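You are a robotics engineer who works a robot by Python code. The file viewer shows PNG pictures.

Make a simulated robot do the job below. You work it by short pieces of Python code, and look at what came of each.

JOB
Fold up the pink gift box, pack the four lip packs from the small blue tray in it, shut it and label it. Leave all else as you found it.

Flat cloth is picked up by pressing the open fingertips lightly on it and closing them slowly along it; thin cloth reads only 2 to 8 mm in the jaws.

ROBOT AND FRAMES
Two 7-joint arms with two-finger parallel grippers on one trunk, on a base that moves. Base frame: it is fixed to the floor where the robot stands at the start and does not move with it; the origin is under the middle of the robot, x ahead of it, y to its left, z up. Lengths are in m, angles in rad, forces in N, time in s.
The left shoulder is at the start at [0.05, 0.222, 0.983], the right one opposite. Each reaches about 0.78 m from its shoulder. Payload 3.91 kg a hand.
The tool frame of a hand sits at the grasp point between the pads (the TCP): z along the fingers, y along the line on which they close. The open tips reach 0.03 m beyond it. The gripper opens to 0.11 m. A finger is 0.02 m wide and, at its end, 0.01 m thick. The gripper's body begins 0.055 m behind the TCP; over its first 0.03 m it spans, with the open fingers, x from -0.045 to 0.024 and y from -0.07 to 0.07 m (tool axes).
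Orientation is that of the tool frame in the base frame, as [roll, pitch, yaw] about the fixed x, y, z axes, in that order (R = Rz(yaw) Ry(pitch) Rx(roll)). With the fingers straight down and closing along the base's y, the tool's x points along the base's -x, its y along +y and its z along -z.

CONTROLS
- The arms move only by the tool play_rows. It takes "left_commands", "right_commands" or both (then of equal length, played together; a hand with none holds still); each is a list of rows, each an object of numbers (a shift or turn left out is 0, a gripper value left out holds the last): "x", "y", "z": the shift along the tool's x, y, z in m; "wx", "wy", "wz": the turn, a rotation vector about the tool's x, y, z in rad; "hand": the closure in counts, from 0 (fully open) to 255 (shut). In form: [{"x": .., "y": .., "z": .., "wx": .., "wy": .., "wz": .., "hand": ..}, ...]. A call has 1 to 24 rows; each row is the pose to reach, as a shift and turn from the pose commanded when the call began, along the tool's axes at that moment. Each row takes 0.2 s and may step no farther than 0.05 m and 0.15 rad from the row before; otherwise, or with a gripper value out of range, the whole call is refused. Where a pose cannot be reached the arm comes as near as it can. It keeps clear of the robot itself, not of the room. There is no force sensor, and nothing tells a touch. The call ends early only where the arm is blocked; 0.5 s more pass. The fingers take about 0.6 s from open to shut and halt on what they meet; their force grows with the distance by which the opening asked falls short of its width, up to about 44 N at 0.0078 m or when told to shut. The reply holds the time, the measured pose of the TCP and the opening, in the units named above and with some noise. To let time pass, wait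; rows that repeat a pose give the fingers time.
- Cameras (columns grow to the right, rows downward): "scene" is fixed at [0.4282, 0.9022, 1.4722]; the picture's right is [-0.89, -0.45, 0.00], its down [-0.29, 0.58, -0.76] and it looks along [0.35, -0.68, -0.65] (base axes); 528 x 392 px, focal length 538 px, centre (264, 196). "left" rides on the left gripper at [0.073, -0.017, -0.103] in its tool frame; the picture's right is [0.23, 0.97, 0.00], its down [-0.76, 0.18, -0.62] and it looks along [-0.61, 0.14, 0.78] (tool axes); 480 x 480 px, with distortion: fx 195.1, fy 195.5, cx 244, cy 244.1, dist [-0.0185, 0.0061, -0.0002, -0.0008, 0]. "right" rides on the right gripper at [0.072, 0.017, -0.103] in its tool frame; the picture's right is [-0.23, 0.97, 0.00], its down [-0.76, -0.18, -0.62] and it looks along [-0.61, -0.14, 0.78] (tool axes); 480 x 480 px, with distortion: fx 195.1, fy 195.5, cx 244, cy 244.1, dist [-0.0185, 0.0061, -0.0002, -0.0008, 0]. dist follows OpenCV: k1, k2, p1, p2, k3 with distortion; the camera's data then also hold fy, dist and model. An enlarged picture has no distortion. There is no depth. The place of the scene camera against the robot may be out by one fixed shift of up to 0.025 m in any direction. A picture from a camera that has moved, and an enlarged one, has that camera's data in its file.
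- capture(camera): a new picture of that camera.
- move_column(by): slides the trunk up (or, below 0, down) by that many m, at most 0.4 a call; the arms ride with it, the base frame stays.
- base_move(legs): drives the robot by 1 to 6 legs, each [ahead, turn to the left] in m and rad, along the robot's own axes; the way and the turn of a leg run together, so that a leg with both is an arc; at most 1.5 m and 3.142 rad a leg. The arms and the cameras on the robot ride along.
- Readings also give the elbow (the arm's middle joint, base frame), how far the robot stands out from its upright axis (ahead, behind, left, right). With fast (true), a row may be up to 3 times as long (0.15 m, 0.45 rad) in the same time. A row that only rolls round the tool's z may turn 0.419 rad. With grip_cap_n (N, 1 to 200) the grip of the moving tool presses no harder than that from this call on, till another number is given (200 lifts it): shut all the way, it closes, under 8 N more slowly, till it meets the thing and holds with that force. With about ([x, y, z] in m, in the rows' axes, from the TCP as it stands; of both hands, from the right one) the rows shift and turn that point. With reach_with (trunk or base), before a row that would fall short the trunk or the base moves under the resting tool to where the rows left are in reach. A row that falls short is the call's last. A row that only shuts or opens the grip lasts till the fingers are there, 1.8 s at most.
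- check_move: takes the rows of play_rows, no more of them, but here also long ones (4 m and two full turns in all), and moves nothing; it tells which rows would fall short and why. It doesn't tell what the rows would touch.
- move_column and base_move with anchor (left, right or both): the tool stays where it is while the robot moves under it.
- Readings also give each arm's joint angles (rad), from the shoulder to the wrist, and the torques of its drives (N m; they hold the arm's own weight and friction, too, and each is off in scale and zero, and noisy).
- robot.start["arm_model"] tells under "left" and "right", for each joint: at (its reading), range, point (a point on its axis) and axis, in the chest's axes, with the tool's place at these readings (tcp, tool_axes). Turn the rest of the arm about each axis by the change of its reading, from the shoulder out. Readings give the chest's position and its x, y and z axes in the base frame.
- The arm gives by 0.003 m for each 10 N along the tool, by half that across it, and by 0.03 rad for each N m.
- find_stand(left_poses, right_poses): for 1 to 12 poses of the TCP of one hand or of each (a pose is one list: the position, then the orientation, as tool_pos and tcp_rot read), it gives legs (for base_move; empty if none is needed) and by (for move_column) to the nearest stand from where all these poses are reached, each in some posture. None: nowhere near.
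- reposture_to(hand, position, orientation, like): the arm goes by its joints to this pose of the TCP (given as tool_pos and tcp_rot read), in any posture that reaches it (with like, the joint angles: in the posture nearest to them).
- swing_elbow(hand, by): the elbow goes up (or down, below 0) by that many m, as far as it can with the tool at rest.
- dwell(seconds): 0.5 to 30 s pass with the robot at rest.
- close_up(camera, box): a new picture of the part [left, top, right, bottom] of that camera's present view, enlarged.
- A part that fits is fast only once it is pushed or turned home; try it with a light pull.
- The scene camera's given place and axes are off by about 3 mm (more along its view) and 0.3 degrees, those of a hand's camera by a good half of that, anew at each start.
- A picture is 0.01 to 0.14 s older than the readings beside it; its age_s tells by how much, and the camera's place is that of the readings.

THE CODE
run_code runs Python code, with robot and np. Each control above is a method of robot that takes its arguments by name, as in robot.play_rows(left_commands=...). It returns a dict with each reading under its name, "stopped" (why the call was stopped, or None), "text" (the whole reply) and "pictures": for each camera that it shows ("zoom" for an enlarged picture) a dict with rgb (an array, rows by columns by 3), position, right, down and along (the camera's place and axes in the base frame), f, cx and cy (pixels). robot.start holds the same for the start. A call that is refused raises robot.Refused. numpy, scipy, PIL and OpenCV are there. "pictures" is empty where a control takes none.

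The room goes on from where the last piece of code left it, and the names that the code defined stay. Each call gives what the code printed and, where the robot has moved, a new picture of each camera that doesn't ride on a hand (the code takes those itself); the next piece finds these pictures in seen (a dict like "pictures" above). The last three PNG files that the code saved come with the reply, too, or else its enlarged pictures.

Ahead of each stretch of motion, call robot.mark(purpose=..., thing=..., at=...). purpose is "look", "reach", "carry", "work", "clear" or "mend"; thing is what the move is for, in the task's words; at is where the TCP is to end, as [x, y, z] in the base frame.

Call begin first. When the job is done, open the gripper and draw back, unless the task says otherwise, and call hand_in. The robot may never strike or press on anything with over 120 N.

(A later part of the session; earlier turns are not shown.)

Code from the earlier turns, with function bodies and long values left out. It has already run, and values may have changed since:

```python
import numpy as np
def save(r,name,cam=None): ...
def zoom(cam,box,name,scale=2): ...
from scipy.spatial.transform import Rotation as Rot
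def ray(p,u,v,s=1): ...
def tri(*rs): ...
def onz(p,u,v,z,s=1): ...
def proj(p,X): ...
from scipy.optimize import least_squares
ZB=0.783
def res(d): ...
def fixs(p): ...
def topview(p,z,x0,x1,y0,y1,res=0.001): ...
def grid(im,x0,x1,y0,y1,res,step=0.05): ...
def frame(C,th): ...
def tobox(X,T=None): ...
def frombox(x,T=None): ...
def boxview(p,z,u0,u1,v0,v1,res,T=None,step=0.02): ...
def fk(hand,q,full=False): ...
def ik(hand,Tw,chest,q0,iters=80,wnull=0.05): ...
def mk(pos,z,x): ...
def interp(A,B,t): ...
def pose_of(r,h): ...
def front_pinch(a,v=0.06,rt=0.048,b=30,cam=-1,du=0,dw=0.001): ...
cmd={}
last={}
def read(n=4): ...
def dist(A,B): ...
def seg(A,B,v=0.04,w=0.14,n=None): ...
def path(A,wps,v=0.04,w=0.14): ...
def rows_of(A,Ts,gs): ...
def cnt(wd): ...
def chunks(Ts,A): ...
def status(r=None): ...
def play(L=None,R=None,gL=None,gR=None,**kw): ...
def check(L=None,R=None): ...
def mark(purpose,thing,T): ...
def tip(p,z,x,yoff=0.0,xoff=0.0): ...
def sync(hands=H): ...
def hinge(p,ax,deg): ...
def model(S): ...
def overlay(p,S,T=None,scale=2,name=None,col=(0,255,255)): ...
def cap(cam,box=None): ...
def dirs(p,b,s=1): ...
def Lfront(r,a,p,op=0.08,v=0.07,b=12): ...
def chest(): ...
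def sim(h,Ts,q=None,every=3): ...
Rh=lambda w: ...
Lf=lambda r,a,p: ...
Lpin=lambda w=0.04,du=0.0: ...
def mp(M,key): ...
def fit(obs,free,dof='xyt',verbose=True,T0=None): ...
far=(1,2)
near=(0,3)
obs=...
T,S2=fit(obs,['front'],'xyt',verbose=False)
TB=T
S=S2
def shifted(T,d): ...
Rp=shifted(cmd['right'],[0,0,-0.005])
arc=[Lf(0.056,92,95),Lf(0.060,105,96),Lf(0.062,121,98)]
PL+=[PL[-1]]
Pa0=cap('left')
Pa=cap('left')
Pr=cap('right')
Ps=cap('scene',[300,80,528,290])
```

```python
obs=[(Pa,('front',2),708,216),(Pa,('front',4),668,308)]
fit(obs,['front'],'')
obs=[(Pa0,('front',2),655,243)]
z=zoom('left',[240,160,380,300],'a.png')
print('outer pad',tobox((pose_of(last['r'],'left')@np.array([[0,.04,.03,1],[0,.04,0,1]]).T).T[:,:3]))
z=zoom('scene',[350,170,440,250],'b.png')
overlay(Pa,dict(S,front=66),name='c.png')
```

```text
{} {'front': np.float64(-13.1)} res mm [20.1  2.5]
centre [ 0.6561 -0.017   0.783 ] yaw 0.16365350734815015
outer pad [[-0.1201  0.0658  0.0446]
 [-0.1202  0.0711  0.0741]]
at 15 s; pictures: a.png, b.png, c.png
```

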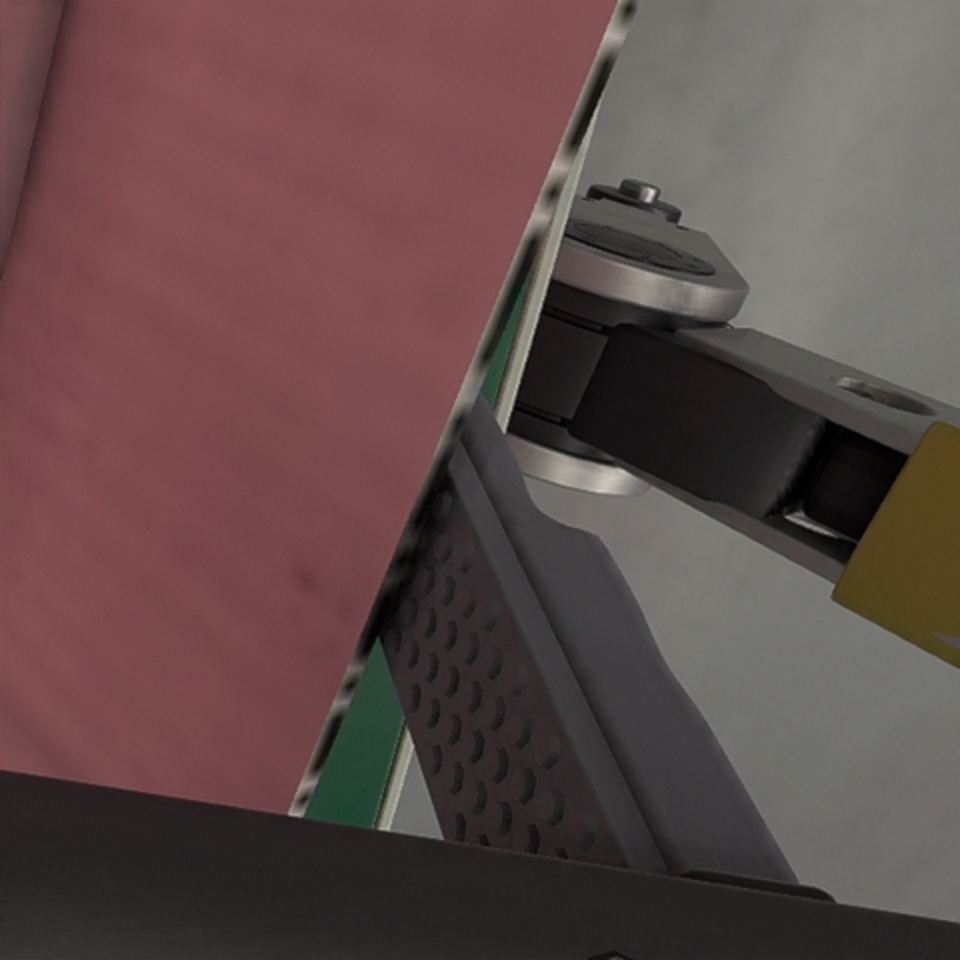

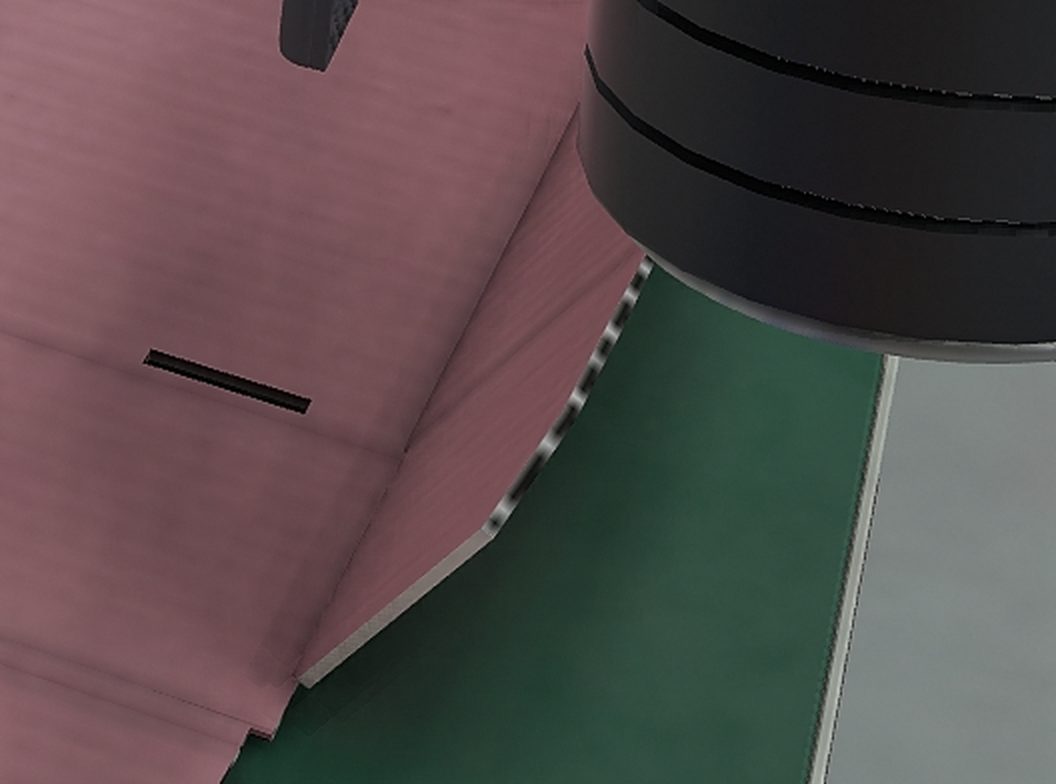

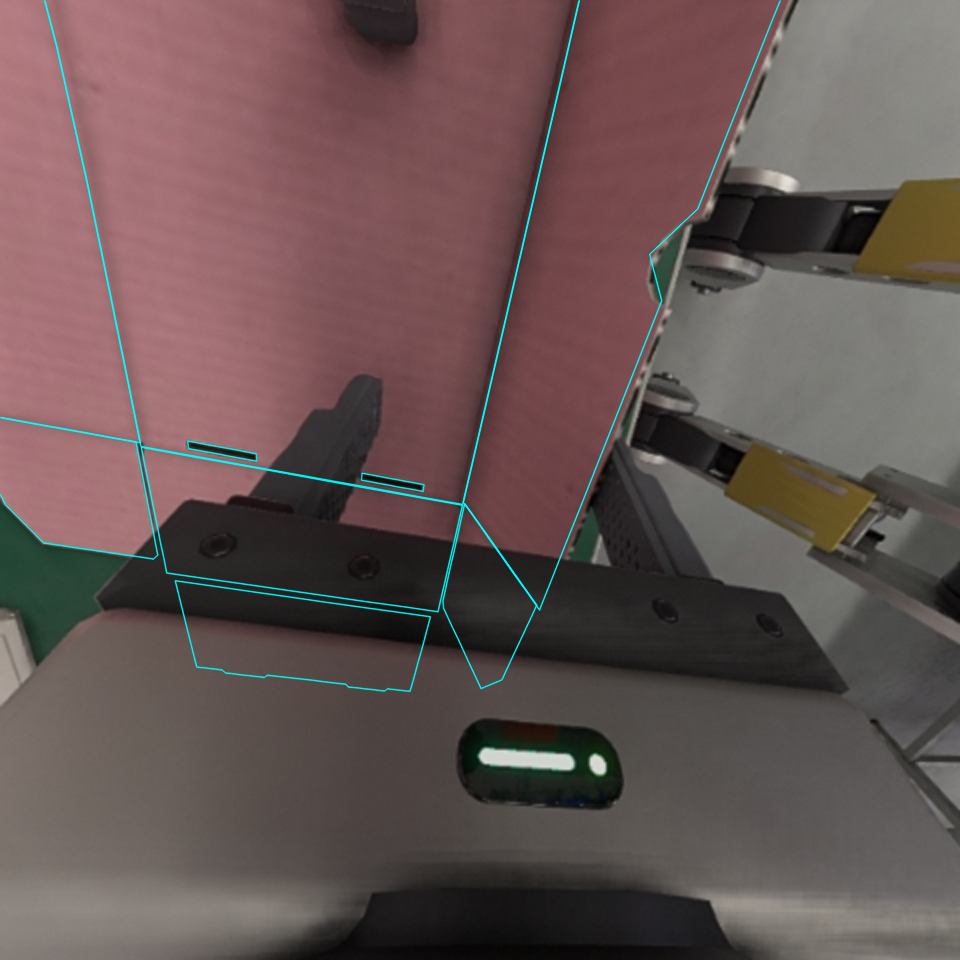

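```python
mark('look','pink gift box front wall (spring-back)',cmd['left'])
play(L=[cmd['left']],gL={0:0.11}); status()
Pa=cap('left'); overlay(Pa,dict(S,front=60),name='a.png')
z=zoom('left',[240,160,380,300],'b.png')
```

```text
left tcp(box) [-0.0821  0.0704  0.0756] err mm [0.9 0.2 1.1] rot err 0.007 grip 0.1103 q [ 1.54  0.52 -1.77  1.8  -1.6   1.2  -0.28] elbow [0.4765, 0.3532, 1.1061]
right tcp(box) [-0.0148 -0.11    0.0301] err mm [1.4 1.2 8.1] rot err 0.01 grip 0.1097 q [ 1.34  0.53 -1.62  1.5  -1.77  1.39 -2.26] elbow [0.4723, -0.3544, 1.0594]
t 15.6 chest [0.159, 0.0012, 1.117] stopped None
at 16 s; pictures: scene, a.png, b.png
```

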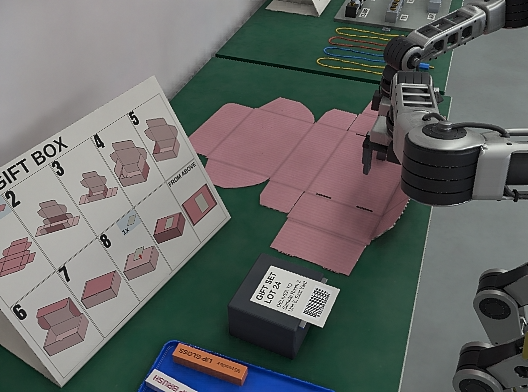

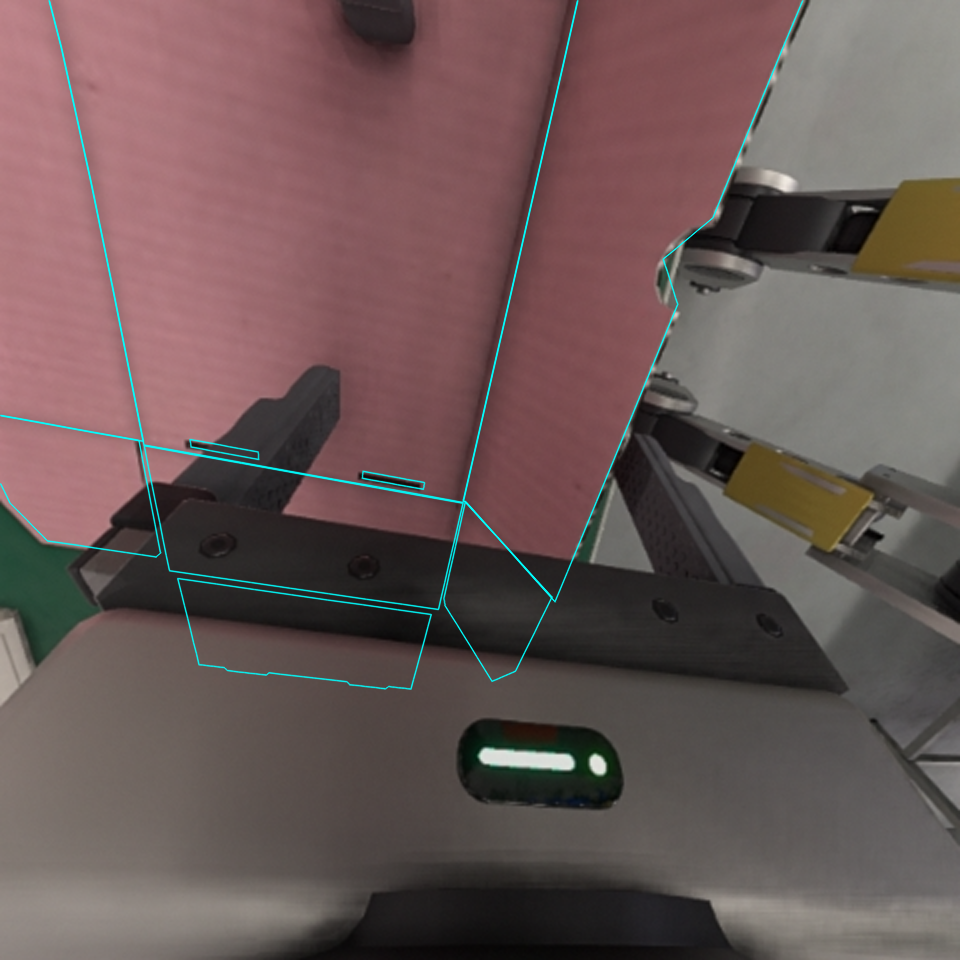

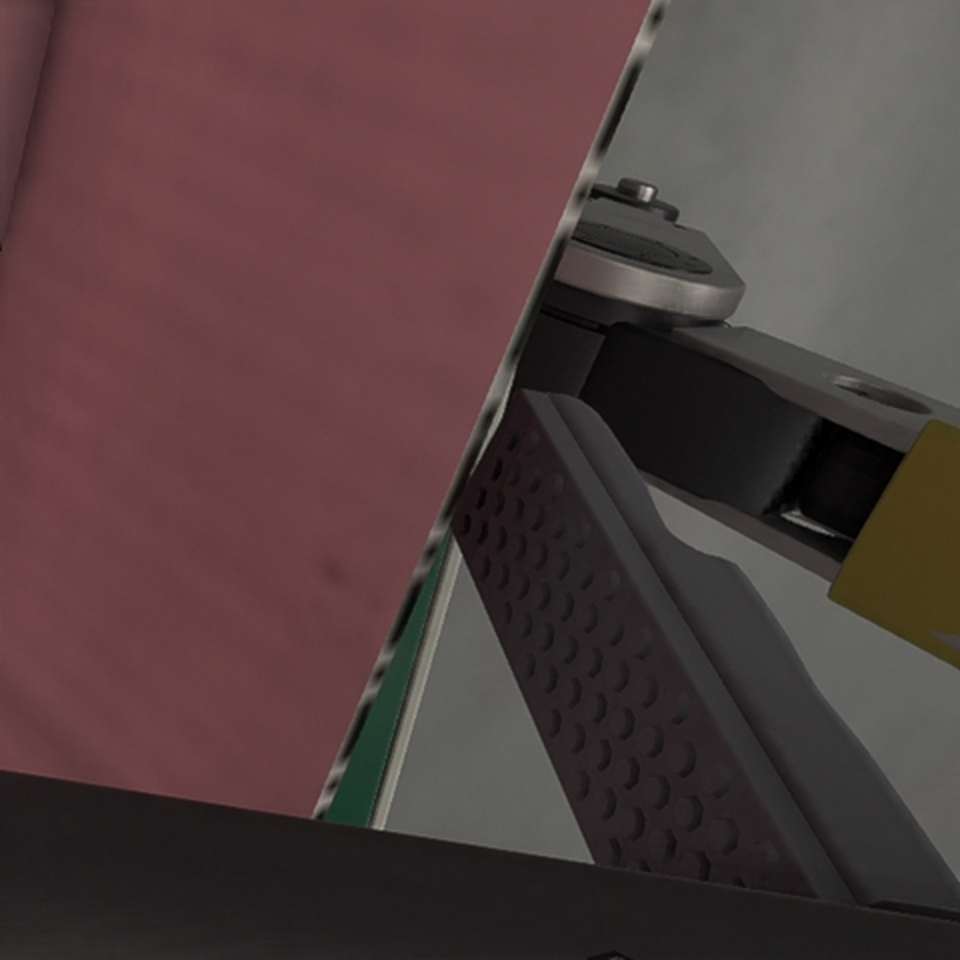

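```python
Rh=lambda w,u=0.022: tip([u,-0.11,w],[0,0,-1],[-1,0,0])
PR=[shifted(cmd['right'],[0,0,0.013]),Rh(0.008,0.003),Rh(0.005),Rh(-0.002),Rh(-0.007)]
arc=[Lf(0.062,60,90),Lf(0.064,80,90),Lf(0.064,100,92),Lf(0.064,118,94),Lf(0.064,135,95),Lf(0.064,153,95)]
PL=[cmd['left']]*4+path(cmd['left'],arc,v=0.014,w=0.1)
mark('work','pink gift box front wall',arc[-1])
play(PL,PR,gL={4:0.08}); status(); print(last['r']['left_joint torques'])
Pa0=cap('left'); Pr0=cap('right')
back=[Lf(0.064,130,94),Lf(0.064,108,92),Lpin(0.048)]
mark('reach','pink gift box front wall',back[-1])
play(path(cmd['left'],back,v=0.025)); status()
Pa=cap('left'); Pr=cap('right')
overlay(Pa0,dict(S,front=152),name='a.png'); overlay(Pa,dict(S,front=85),name='b.png'); overlay(Pr,dict(S,front=85),name='c.png')
```

```text
left tcp(box) [0.0149 0.0698 0.062 ] err mm [-1.6 -0.4  7. ] rot err 0.022 grip 0.0807 q [ 1.46  0.3  -1.7   1.17 -1.4   1.33 -0.72] elbow [0.4982, 0.2855, 1.0837]
right tcp(box) [ 0.022  -0.1088  0.0304] err mm [-0.   1.2  7.4] rot err 0.001 grip 0.1097 q [ 1.34  0.44 -1.6   1.29 -1.74  1.4  -2.28] elbow [0.4813, -0.3307, 1.0549]
t 19.3 chest [0.1588, 0.0003, 1.1174] stopped None
[8.41, -1.43, 3.27, -0.37, -1.17, -1.47, -0.09]
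left tcp(box) [-0.082   0.0699  0.0769] err mm [ 1.  -0.3 -0.6] rot err 0.005 grip 0.0799 q [ 1.54  0.51 -1.77  1.8  -1.6   1.2  -0.28] elbow [0.4771, 0.3505, 1.1032]
right tcp(box) [ 0.0222 -0.1087  0.0304] err mm [0.2 1.3 7.4] rot err 0.002 grip 0.1097 q [ 1.35  0.44 -1.6   1.29 -1.73  1.4  -2.28] elbow [0.4808, -0.3283, 1.0543]
t 22.0 chest [0.1592, 0.0002, 1.1162] stopped None
at 22 s; pictures: scene, a.png, b.png, c.png
```

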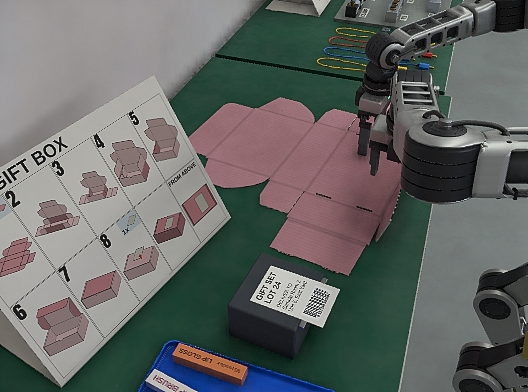

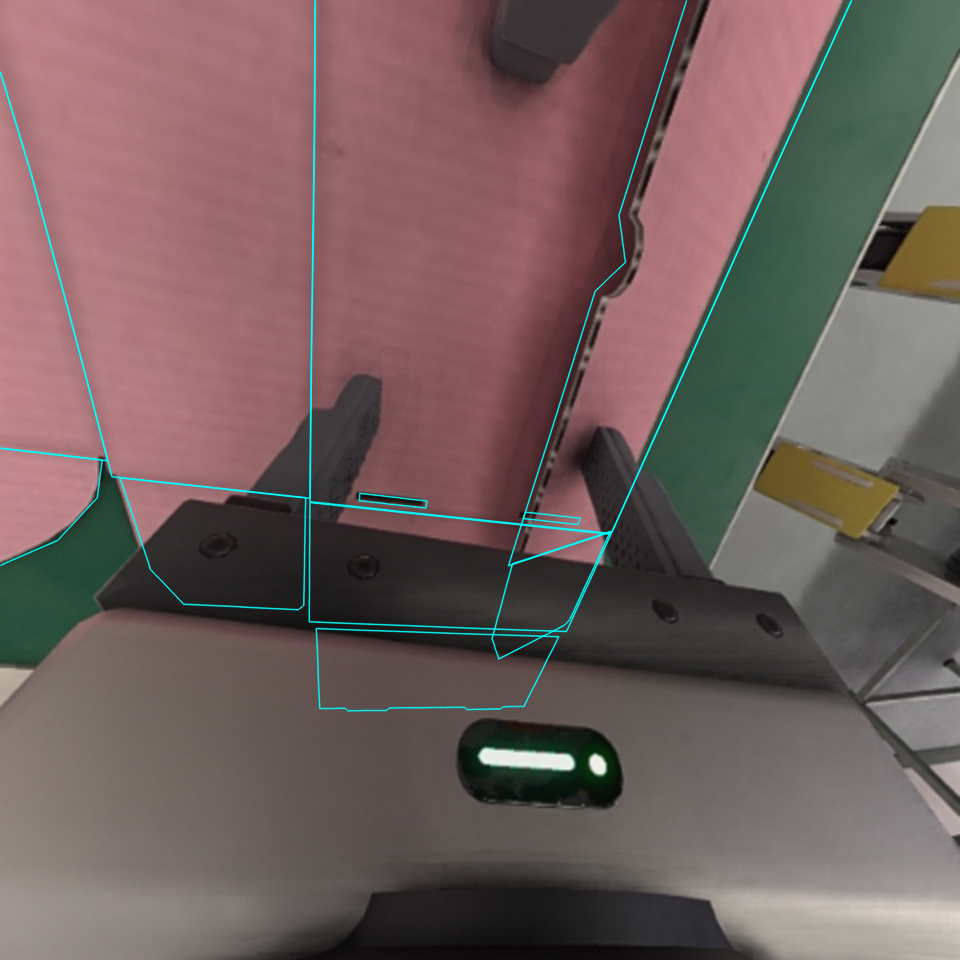

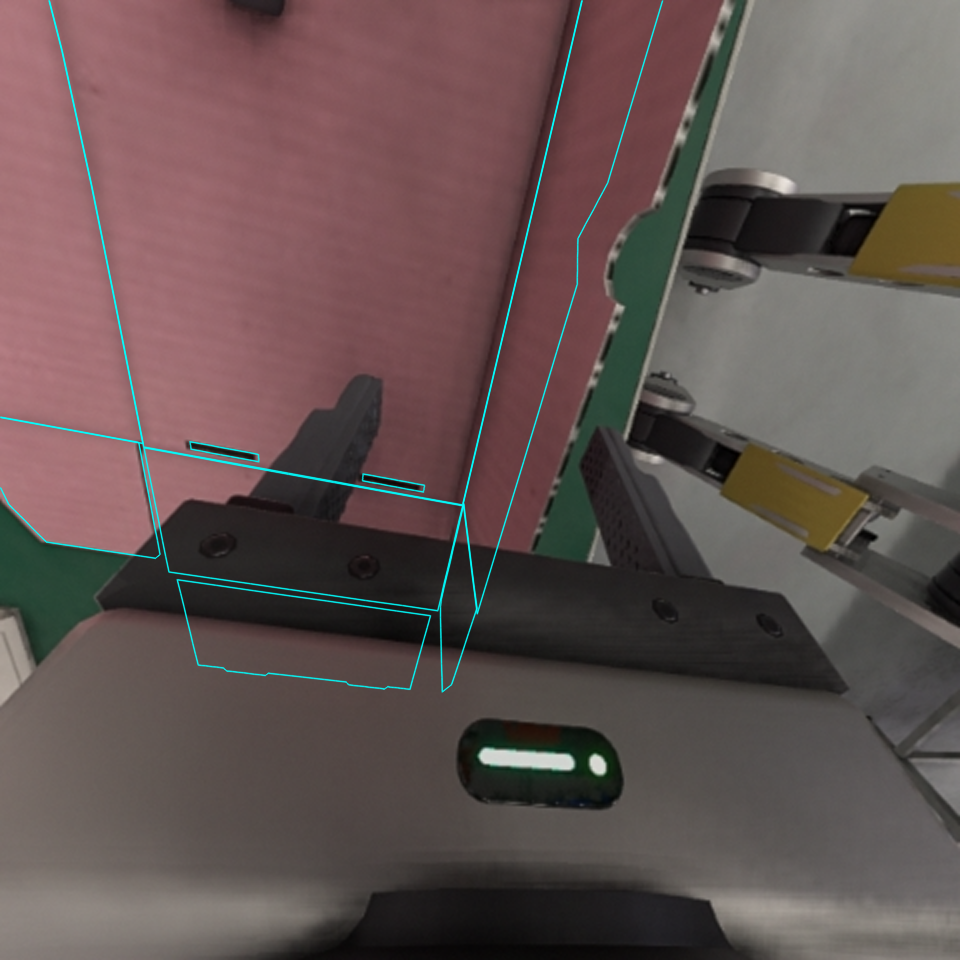

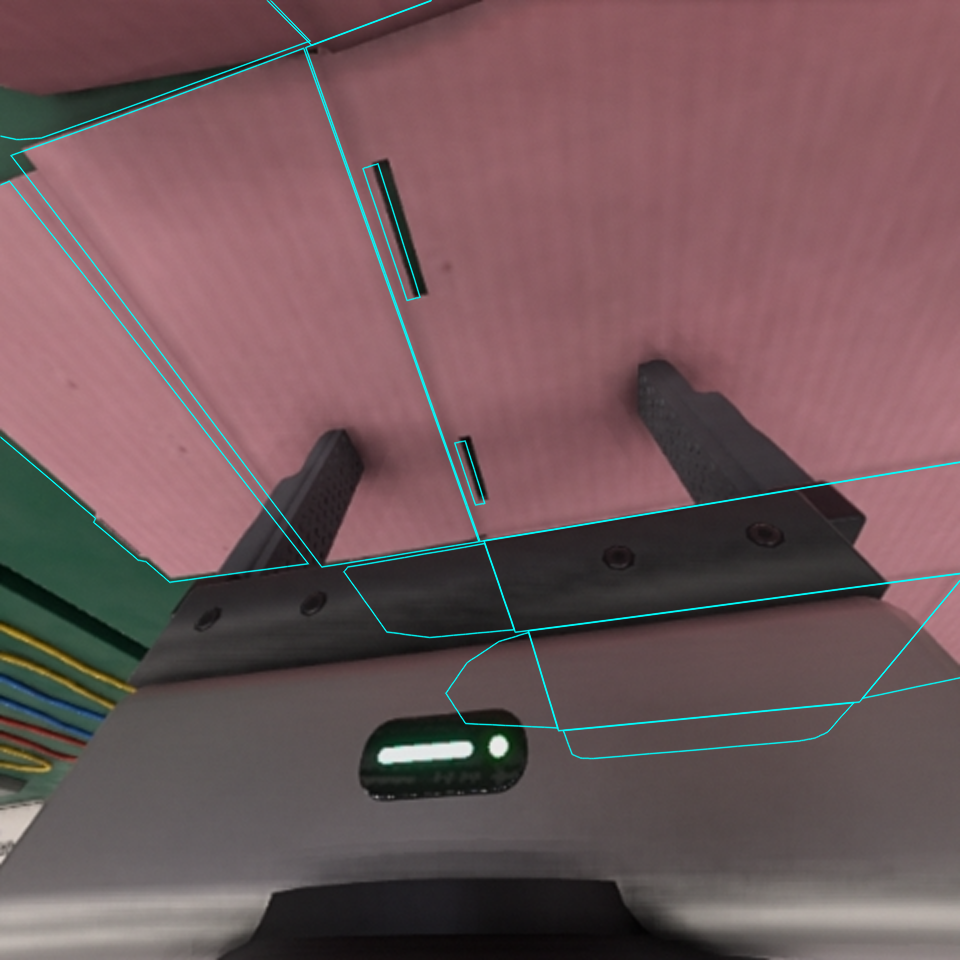

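```python
S['front']=76
print(fit([(Pa,('front',2),655,208),(Pa,('front',4),617,303)],['front'],'')[1]['front'])
S['front']=143
print(fit([(Pa0,('front',2),631,213),(Pa0,('front',4),601,296)],['front'],'')[1]['front'])
S['front']=76
TBold=TB.copy()
TBn=frame([0.625,-0.02,ZB],np.radians(-9))
Lgrip=Lpin(0.032,-0.001)
rel=np.linalg.inv(TBold)@Lgrip
ROLL=hinge([0,0.118,-0.002],[-1,0,0],9)
print('rolled right flap edge',(ROLL@np.array([0.24,-0.192,0,1]))[:3])
def peg(alpha,r,A,dl,gm,e,op=0.0):
    al,A_,d,g=np.radians([alpha,A,dl,gm])
    l=np.array([np.cos(A_),0,np.sin(A_)]); n=np.array([-np.sin(A_),0,np.cos(A_)]); V=np.array([0,1.,0])
    f=-V*np.cos(d)+n*np.sin(d); fn=n*np.cos(d)+V*np.sin(d)
    p=np.array([0.083+r*np.cos(al),-0.118,r*np.sin(al)])+e*f-0.012*fn
    z=-(f*np.cos(g)+l*np.sin(g))
    return tip(p,z,[0,0,1])
def side(p,pitch,yaw,op=0.0):
    pt,yw=np.radians([pitch,yaw]); z=np.array([np.cos(pt)*np.sin(yw),np.cos(pt)*np.cos(yw),-np.sin(pt)])
    return tip(p,z,[0,0,1],yoff=-(op/2+0.01) if op else 0)
TB=TBn
print('tool y',side([0,0,0],40,0)[:3,1])
Rpre=side([0.225,-0.225,0.02],38,28); Rund=side([0.238,-0.168,0.013],38,28)
ph1=[peg(12,0.152,14,40,-22,0.036),peg(25,0.148,29,38,-17,0.028),peg(40,0.142,46,34,-8,0.024),peg(58,0.136,68,27,4,0.022),peg(76,0.13,90,20,14,0.022),peg(90,0.127,106,12,15,0.022)]
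def bw(a,r,v,off=0.002):
    a=np.radians(a); return [0.083+r*np.cos(a)+off*np.sin(a),v,r*np.sin(a)-off*np.cos(a)]
ph2=[side(bw(97,0.122,-0.135),22,6,0.11),side(bw(104,0.10,-0.108),32,2,0.11),side(bw(112,0.074,-0.10),42,0,0.11),side(bw(127,0.07,-0.10),48,0,0.11),side(bw(141,0.07,-0.10),52,0,0.11)]
Lhold=lambda w: tip([-0.038,0.02,w],dirs(68,0),[-1,0,0],xoff=-0.008)
PR=path(cmd['right'],[shifted(cmd['right'],[0,0,0.05]),Rpre,Rund]+ph1+ph2,v=0.04)
sim('right',PR,every=4)
PL=path(cmd['left'],[Lgrip,TBn@ROLL@rel,TBn@rel,shifted(TBn@rel,[0,0,0.07]),Lhold(0.1),Lhold(0)]); sim('left',PL,every=4)
TB=TBold
```

```text
{} {'front': np.float64(75.7)} res mm [1.4 1.8]
centre [ 0.6561 -0.017   0.783 ] yaw 0.16365350734815015
75.68278794373455
{} {'front': np.float64(149.4)} res mm [0.8 1.2]
centre [ 0.6561 -0.017   0.783 ] yaw 0.16365350734815015
149.37433954296725
rolled right flap edge [ 0.24   -0.1879  0.0485]
tool y [ 0.9877 -0.1564  0.    ]
right 0 [ 1.38  0.45 -1.59  1.32 -1.71  1.43 -2.27] [0. 0.] elbow [ 0.48 -0.33  1.06]
right 4 [ 1.38  0.53 -1.51  1.19 -1.53  1.4  -2.14] [0. 0.] elbow [ 0.47 -0.35  1.07]
right 8 [ 1.29  0.59 -1.39  0.99 -1.35  1.32 -1.97] [0. 0.] elbow [ 0.46 -0.37  1.05]
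right 12 [ 1.2   0.63 -1.28  0.83 -1.18  1.21 -1.77] [0. 0.] elbow [ 0.45 -0.38  1.03]
right 16 [ 1.12  0.66 -1.18  0.73 -1.04  1.05 -1.51] [0. 0.] elbow [ 0.43 -0.39  1.02]
right 20 [ 1.11  0.54 -1.18  0.63 -1.02  0.88 -1.3 ] [0. 0.] elbow [ 0.45 -0.36  1.01]
right 24 [ 0.83  0.81 -0.94  1.27 -0.85  0.57 -1.31] [0. 0.] elbow [ 0.38 -0.43  0.98]
right 28 [ 0.82  0.9  -0.89  1.35 -0.77  0.93 -1.41] [0. 0.] elbow [ 0.36 -0.45  0.99]
right 32 [ 1.1   0.71 -1.14  1.15 -1.07  1.12 -1.26] [0. 0.] elbow [ 0.43 -0.4   1.02]
right 35 [ 1.17  0.72 -1.3   1.31 -1.3   1.09 -1.01] [0. 0.] elbow [ 0.43 -0.4   1.03]
left 0 [ 1.52  0.51 -1.79  1.79 -1.62  1.18 -0.28] [0. 0.] elbow [0.48 0.35 1.1 ]
left 4 [ 1.52  0.55 -1.79  1.86 -1.61  1.18 -0.42] [0. 0.] elbow [0.47 0.36 1.1 ]
left 8 [ 1.66  0.51 -1.72  1.89 -1.53  1.33 -0.61] [0. 0.] elbow [0.48 0.35 1.14]
left 12 [ 1.7   0.41 -1.77  1.9  -1.66  1.35 -1.  ] [0. 0.] elbow [0.49 0.32 1.15]
left 16 [ 1.73  0.34 -1.82  1.94 -1.82  1.32 -1.38] [0. 0.] elbow [0.49 0.3  1.16]
left 20 [ 1.58  0.3  -1.92  1.92 -2.09  1.24 -1.53] [0. 0.] elbow [0.5  0.29 1.11]
left 21 [ 1.5   0.29 -1.95  1.87 -2.17  1.21 -1.52] [0. 0.] elbow [0.5  0.29 1.09]
at 22 s; pictures: none, as the robot has not moved
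```

```python
mark('reach','pink gift box front wall',Lgrip)
play(L=[Lgrip]*1,gL={0:0.03})
play(L=[Lgrip],gL={0:0.0}); status()
PR=path(cmd['right'],[shifted(cmd['right'],[0,0,0.03]),shifted(Rpre,[-0.01,-0.02,0.06]),(Rpre,0.02)],v=0.03)
n=len(PR)
PL=[Lgrip]*2+[interp(TBold,TBn,t)@hinge([0,0.118,-0.002],[-1,0,0],9*min(1,t*1.3))@shifted(rel,[0,0,0.001]) for t in (0.5-0.5*np.cos(np.linspace(0,np.pi,n-3)))[1:]]
print(n,len(PL)); c=check(PL,PR)
if 'every row' in c['text']:
    mark('work','pink gift box (tilt it to get under the lid)',PL[-1])
    play(PL,PR); TB=TBn; status()
    S['front']=90
    Pa=cap('left'); Pr=cap('right'); Ps=cap('scene',[180,60,470,290])
    Tr=TBn@ROLL
    overlay(Pa,S,Tr,name='a.png'); overlay(Pr,S,Tr,name='b.png'); overlay(Ps,S,Tr,name='c.png')
```

```text
left tcp(box) [-0.0826  0.0694  0.0611] err mm [ 1.4 -0.8 -0.4] rot err 0.009 grip 0.0024 q [ 1.51  0.5  -1.79  1.79 -1.64  1.17 -0.27] elbow [0.4814, 0.35, 1.0979]
right tcp(box) [ 0.0223 -0.1085  0.0304] err mm [0.3 1.5 7.4] rot err 0.003 grip 0.1097 q [ 1.35  0.44 -1.6   1.29 -1.73  1.4  -2.28] elbow [0.4808, -0.3283, 1.0543]
t 23.4 chest [0.1594, 0.0003, 1.1162] stopped None
22 20
every row is in reach
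left tcp(box) [-0.0819  0.0796  0.0724] err mm [ 2.1 -1.3  3.2] rot err 0.023 grip 0.0024 q [ 1.48  0.66 -1.74  1.9  -1.56  1.1  -0.52] elbow [0.4533, 0.3926, 1.0926]
right tcp(box) [ 0.2162 -0.2434  0.0366] err mm [ 2.3  2.5 -1.9] rot err 0.004 grip 0.1098 q [ 1.06  0.66 -1.09  0.69 -1.04  0.96 -1.34] elbow [0.4291, -0.3891, 1.0045]
t 28.2 chest [0.1599, -0.0019, 1.1161] stopped None
at 28 s; pictures: scene, a.png, b.png, c.png
```

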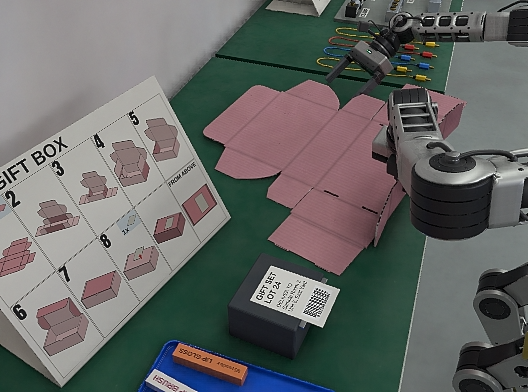

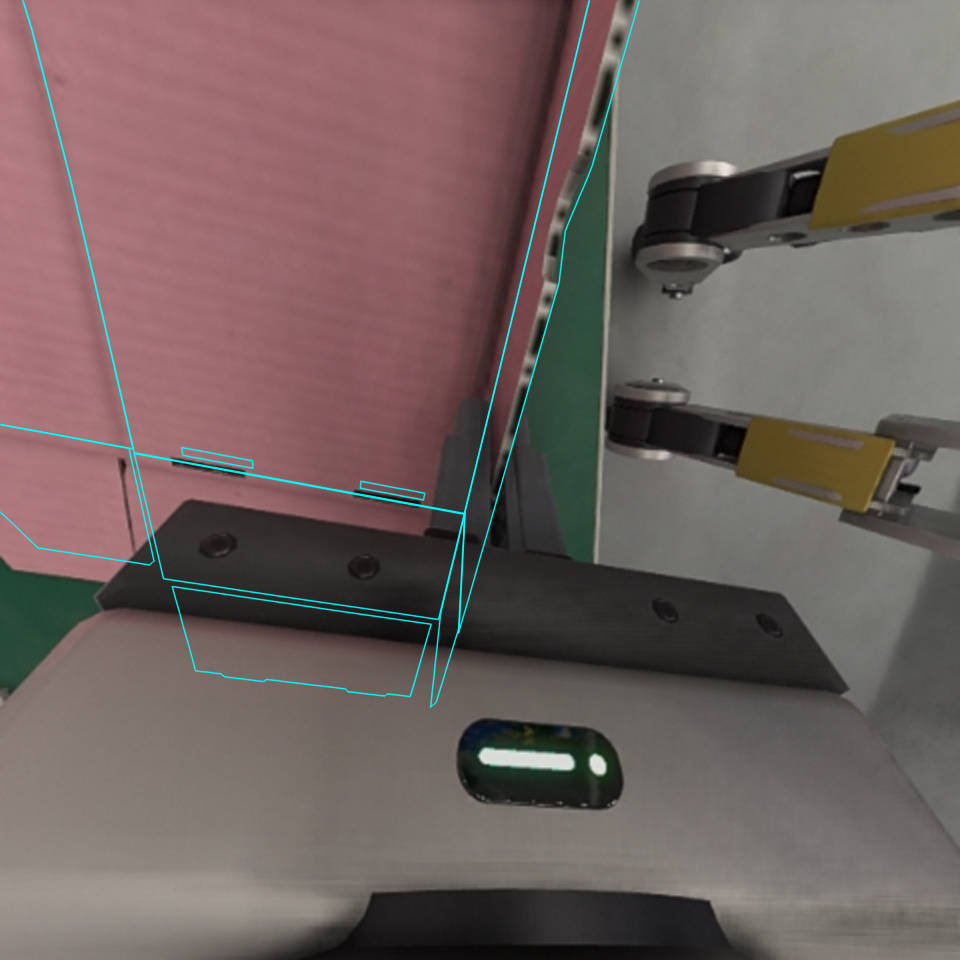

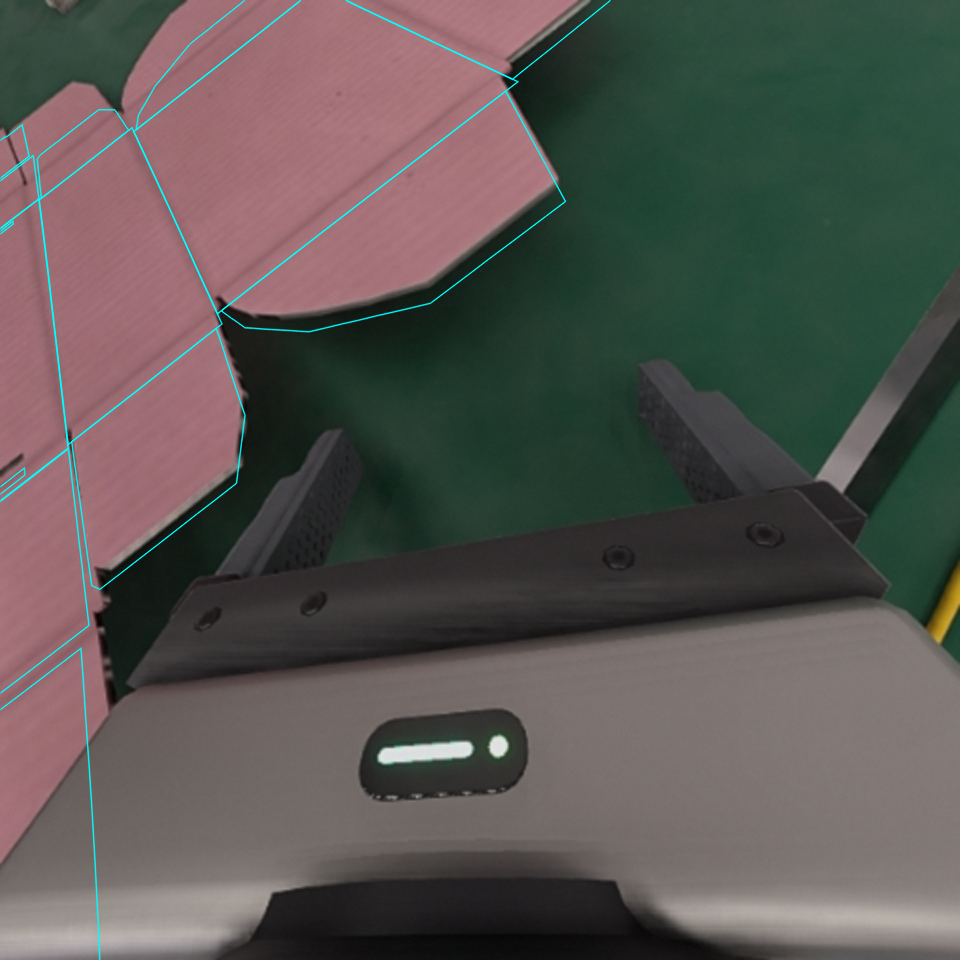

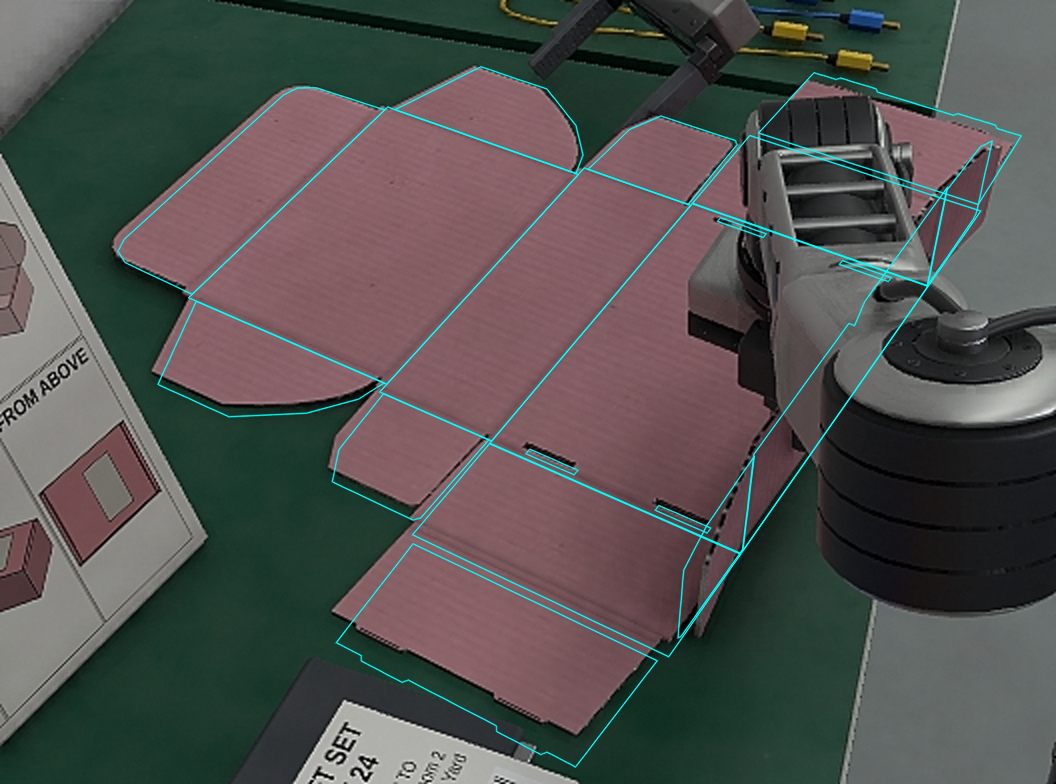

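```python
obs=[(Ps,('slotL-1',far),711,526),(Ps,('slotL-1',near),656,502),(Ps,('slotL1',near),577,466),(Ps,('slotL1',far),526,446),
(Ps,('dR',4),478,67),(Ps,('dR',3),545,87),(Ps,('lid',2),184,292),(Ps,('lid',1),385,107),(Ps,('eBR',3),660,116),
(Pr,('dR',4),558,180),(Pr,('dR',3),428,283),(Pr,('lid',1),511,67),(Pr,('eBR',3),237,465),(Pr,('lid',0),220,298),
(Pa,('slotL1',far),173,462),(Pa,('slotL1',near),245,474),(Pa,('slotL-1',near),355,493),(Pa,('slotL-1',far),420,503)]
T,S2=fit(obs,['back','lid','dR'],'xyzrpt')
M=model(S2); print(tobox(frombox(M['dR'],T)))
```

```text
{'x': np.float64(0.1), 'y': np.float64(4.3), 'z': np.float64(22.7), 'r': np.float64(-7.9), 'p': np.float64(-0.9), 't': np.float64(0.5)} {'back': np.float64(-1.9), 'lid': np.float64(1.2), 'dR': np.float64(1.6)} res mm [1.2 0.3 1.2 0.8 2.5 1.7 0.4 1.7 2.  1.3 2.1 0.7 2.9 4.4 0.1 0.6 1.4 1.7]
centre [ 0.6258 -0.0158  0.8057] yaw -8.538884494190889
[[ 0.1678 -0.1116  0.0388]
 [ 0.1739 -0.1313  0.0422]
 [ 0.195  -0.1572  0.0466]
 [ 0.2352 -0.1837  0.0513]
 [ 0.2922 -0.1838  0.0515]
 [ 0.3187 -0.1107  0.0393]]
at 28 s; pictures: none, as the robot has not moved
```

```python
Rund=side([0.238,-0.163,0.013],38,28)
mark('reach','pink gift box lid',Rund)
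PR=[cmd['right']]*2+path(cmd['right'],[Rund],v=0.016)
n=len(PR)
Ldown=[TBn@hinge([0,0.118,-0.002],[-1,0,0],a)@rel for a in (6.5,3.5,1,0)]
play([cmd['left']]*n+Ldown,PR,gR={0:0.0}); status()
Lhold=lambda w: tip([-0.039,0.02,w],dirs(68,0),[-1,0,0],xoff=0.007)
up=shifted(cmd['left'],[0,0,0.062])
mid=interp(up,Lhold(0.095),0.5); mid=shifted(mid,[0,0,0.012])
PL=[cmd['left']]*2+path(cmd['left'],[(up,0.03),mid,Lhold(0.09),(Lhold(0.012),0.03),(Lhold(-0.007),0.01)])
c=check(PL)
mark('reach','pink gift box (hold the floor down)',PL[-1])
play(PL,gL={0:0.06,7:0.11}); status()
S['front']=76
Pa=cap('left'); Pr=cap('right'); Ps=cap('scene',[180,60,470,290])
S.update(back=10)
overlay(Pa,S,name='a.png'); overlay(Pr,S,name='b.png'); overlay(Ps,S,name='c.png')
```

```text
left tcp(box) [-0.0838  0.0713  0.0624] err mm [0.2 1.1 0.9] rot err 0.016 grip 0.0024 q [ 1.51  0.56 -1.78  1.87 -1.63  1.18 -0.4 ] elbow [0.4697, 0.3637, 1.0986]
right tcp(box) [ 0.2281 -0.1829  0.0292] err mm [ 1.2  1.  -2.3] rot err 0.004 grip 0.0 q [ 1.09  0.51 -1.12  0.62 -1.08  0.89 -1.3 ] elbow [0.4521, -0.352, 1.0031]
t 32.1 chest [0.1593, 0.0004, 1.1179] stopped None
every row is in reach
left tcp(box) [-0.0439  0.0203  0.0319] err mm [-0.2  0.3  8.5] rot err 0.011 grip 0.1103 q [ 1.56  0.26 -2.    1.83 -2.13  1.15 -1.52] elbow [0.5054, 0.2826, 1.1059]
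right tcp(box) [ 0.2272 -0.183   0.03  ] err mm [ 0.3  0.9 -1.5] rot err 0.002 grip 0.0 q [ 1.09  0.51 -1.12  0.61 -1.08  0.89 -1.3 ] elbow [0.4525, -0.35, 1.0026]
t 37.1 chest [0.1599, 0.0006, 1.1189] stopped None
at 37 s; pictures: scene, a.png, b.png, c.png
```

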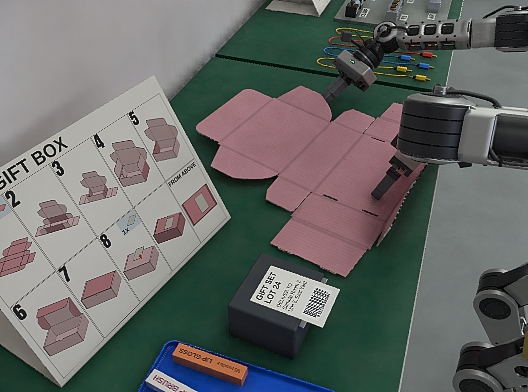

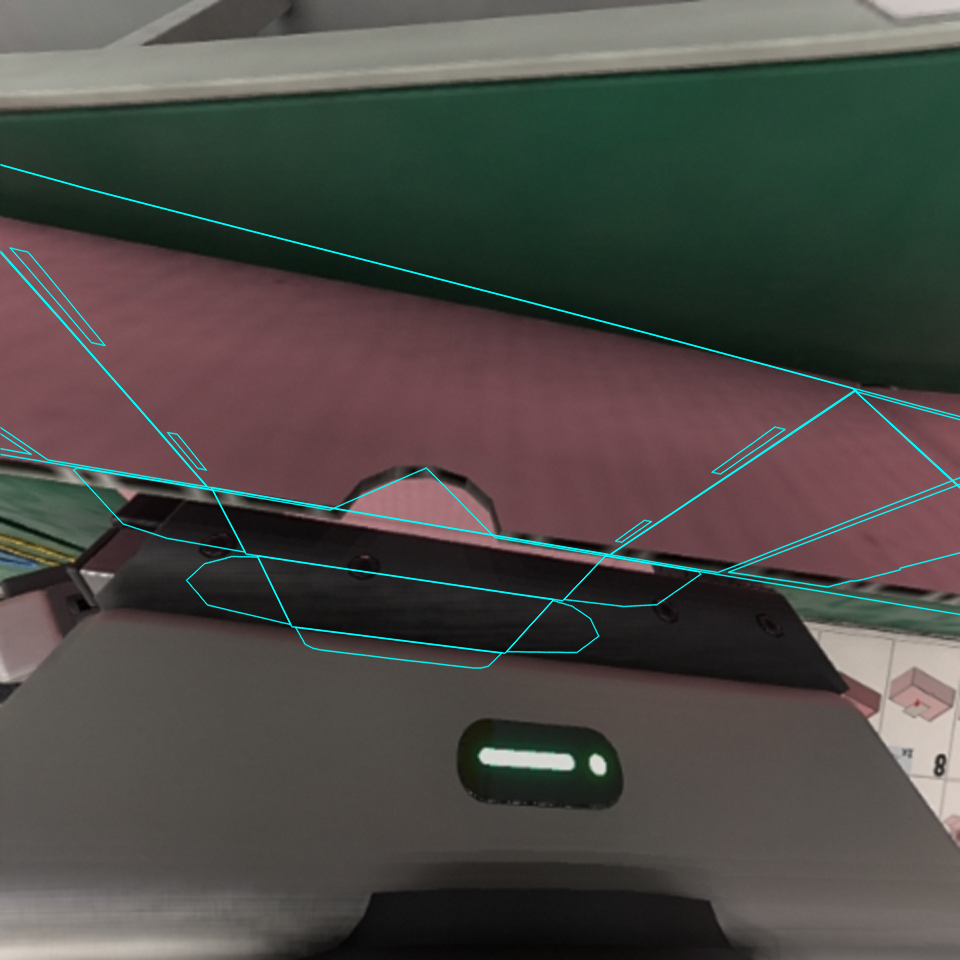

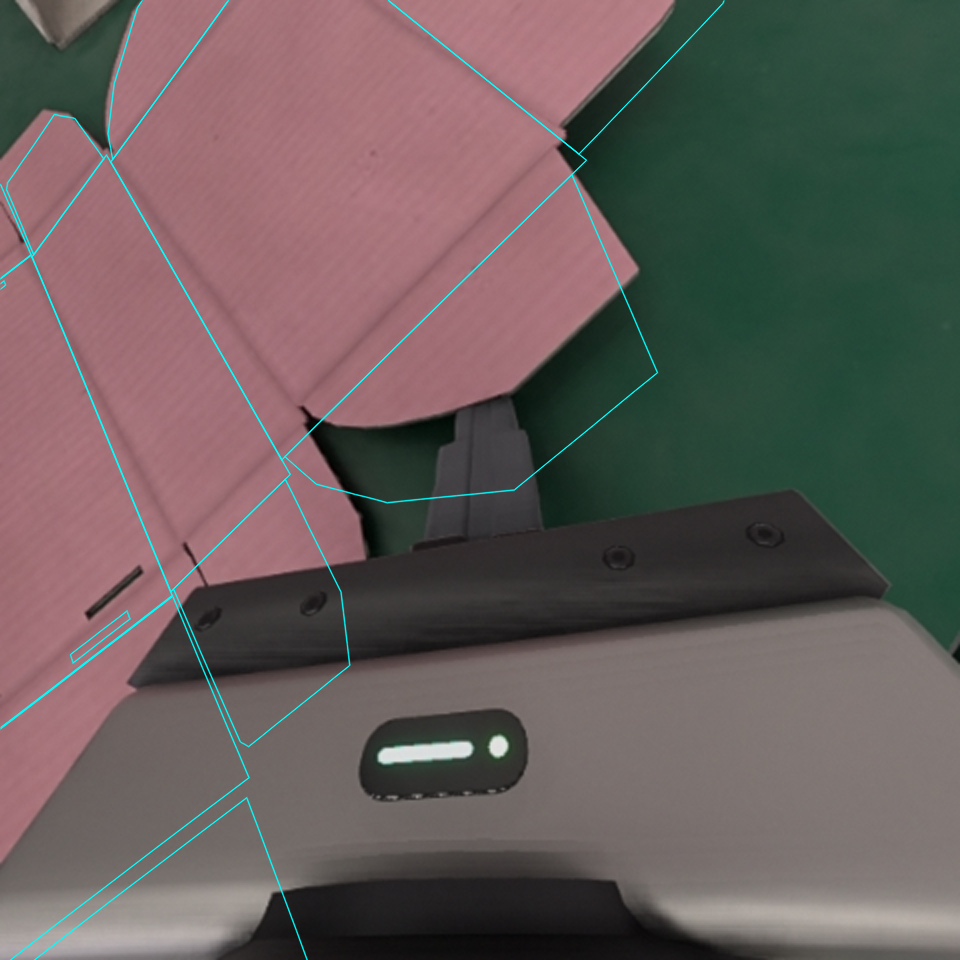

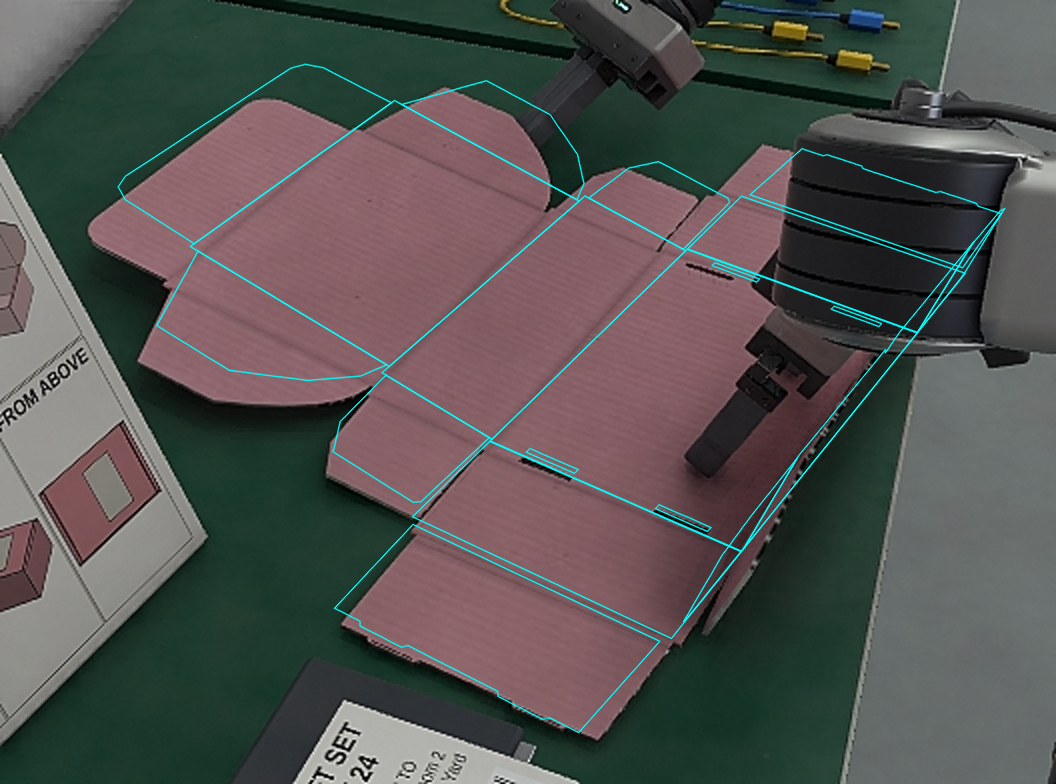

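```python
obs=[(Ps,('iL',1),598,738),(Ps,('iL',10),342,624),(Ps,('slotR1',far),687,265),(Ps,('slotR1',near),733,277),(Ps,('lid',2),165,286),(Ps,('dR',4),446,88),(Ps,('eBR',3),624,168),(Ps,('eBL',3),326,475),(Ps,('slotL1',far),521,459),
(Pr,('slotR1',far),142,569),(Pr,('slotR1',near),87,615),(Pr,('lid',0),301,407),(Pr,('lid',1),565,133),(Pr,('dR',4),638,269),(Pr,('dR',3),513,391)]
T,S2=fit(obs,['back','lid','dR'],'xyt'); TB=T; S=S2
print('R tip',tobox((cmd['right']@np.array([0,0,.03,1]))[:3]),'L tips',tobox((cmd['left']@np.array([[0,.06,.03,1],[0,-.06,.03,1]]).T).T[:,:3]))
print(model(S)['dR'])
ph1=[peg(12,0.152,14,40,-22,0.036),peg(25,0.148,29,38,-17,0.028),peg(40,0.142,47,34,-10,0.024),peg(58,0.136,70,27,2,0.022),peg(76,0.13,93,20,12,0.022),peg(88,0.127,108,13,14,0.022)]
ph2=[side(bw(95,0.122,-0.135),22,10,0.11),side(bw(102,0.10,-0.108),32,6,0.11),side(bw(112,0.074,-0.10),42,3,0.11),side(bw(127,0.07,-0.10),48,0,0.11),side(bw(141,0.07,-0.10),52,0,0.11)]
for T in ph1: print(tobox((T@np.array([0,0,.03,1]))[:3]))
PR=path(cmd['right'],ph1,v=0.016,w=0.1); print(len(PR))
c=check(R=PR+path(ph1[-1],ph2,v=0.016))
q=sim('right',PR+path(ph1[-1],ph2,v=0.016),every=4)
```

```text
{'x': np.float64(6.4), 'y': np.float64(7.7), 't': np.float64(3.8)} {'back': np.float64(6.6), 'lid': np.float64(-0.2), 'dR': np.float64(11.9)} res mm [4.  3.7 0.8 1.9 1.7 2.3 2.  0.7 1.2 2.3 3.  2.6 1.3 1.6 1.7]
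centre [ 0.6325 -0.0134  0.783 ] yaw -5.227660187861452
R tip [ 0.2199 -0.1855  0.013 ] L tips [[-0.0341  0.0747 -0.0044]
 [-0.042  -0.045  -0.0044]]
[[ 0.1664 -0.118   0.0096]
 [ 0.1719 -0.1376  0.0144]
 [ 0.1922 -0.1634  0.0222]
 [ 0.2313 -0.1899  0.0322]
 [ 0.288  -0.1904  0.0386]
 [ 0.3165 -0.118   0.0264]]
[ 0.2283 -0.1533  0.0451]
[ 0.2134 -0.1475  0.0694]
[ 0.1892 -0.1446  0.0936]
[ 0.1557 -0.1431  0.1151]
[ 0.1182 -0.1428  0.1263]
[ 0.0938 -0.1421  0.129 ]
15
every row is in reach
right 0 [ 1.07  0.54 -1.1   0.7  -1.07  0.83 -1.26] [0. 0.] elbow [ 0.45 -0.36  1.  ]
right 4 [ 0.94  0.64 -0.98  1.   -0.98  0.64 -1.26] [0. 0.] elbow [ 0.42 -0.39  0.98]
right 8 [ 0.8   0.72 -0.81  1.16 -0.82  0.76 -1.44] [0. 0.] elbow [ 0.39 -0.41  0.97]
right 12 [ 0.73  0.82 -0.79  1.33 -0.77  0.83 -1.44] [0. 0.] elbow [ 0.36 -0.43  0.97]
right 16 [ 0.85  0.79 -0.85  1.22 -0.82  1.01 -1.43] [0. 0.] elbow [ 0.38 -0.42  0.98]
right 20 [ 1.05  0.67 -1.    1.04 -1.    1.15 -1.35] [0. 0.] elbow [ 0.43 -0.39  1.01]
right 24 [ 1.15  0.6  -1.18  1.06 -1.21  1.18 -1.22] [0. 0.] elbow [ 0.45 -0.37  1.02]
right 27 [ 1.17  0.62 -1.26  1.17 -1.31  1.16 -1.11] [0. 0.] elbow [ 0.45 -0.38  1.03]
at 37 s; pictures: scene
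```

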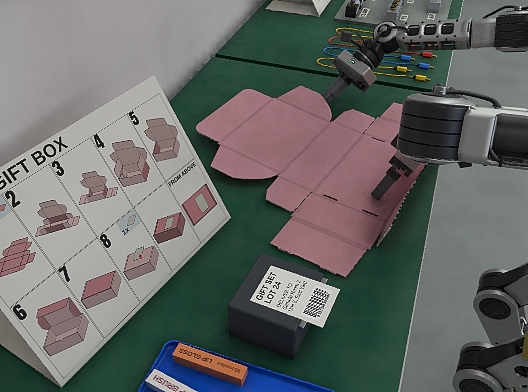

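```python
W0=side([0.226,-0.167,0.020],38,26)
PR=path(cmd['right'],[(W0,0.01)]+ph1,v=0.016,w=0.1)
mark('work','pink gift box back wall',PR[-1])
play(R=PR); status()
Pr=cap('right'); Ps=cap('scene',[200,0,490,290])
S.update(back=76,lid=32,dR=15)
overlay(Pr,S,name='b.png'); overlay(Ps,S,name='c.png')
```

```text
left tcp(box) [-0.0474  0.016   0.0295] err mm [1.9 0.4 6.1] rot err 0.018 grip 0.1103 q [ 1.56  0.26 -2.    1.84 -2.13  1.15 -1.51] elbow [0.5009, 0.2804, 1.1076]
right tcp(box) [ 0.0847 -0.1704  0.1336] err mm [-0.6  0.1 -0.3] rot err 0.004 grip 0.0 q [ 0.7   0.85 -0.78  1.38 -0.71  0.87 -1.49] elbow [0.3575, -0.4373, 0.966]
t 41.7 chest [0.16, 0.0, 1.1163] stopped None
at 42 s; pictures: scene, b.png, c.png
```

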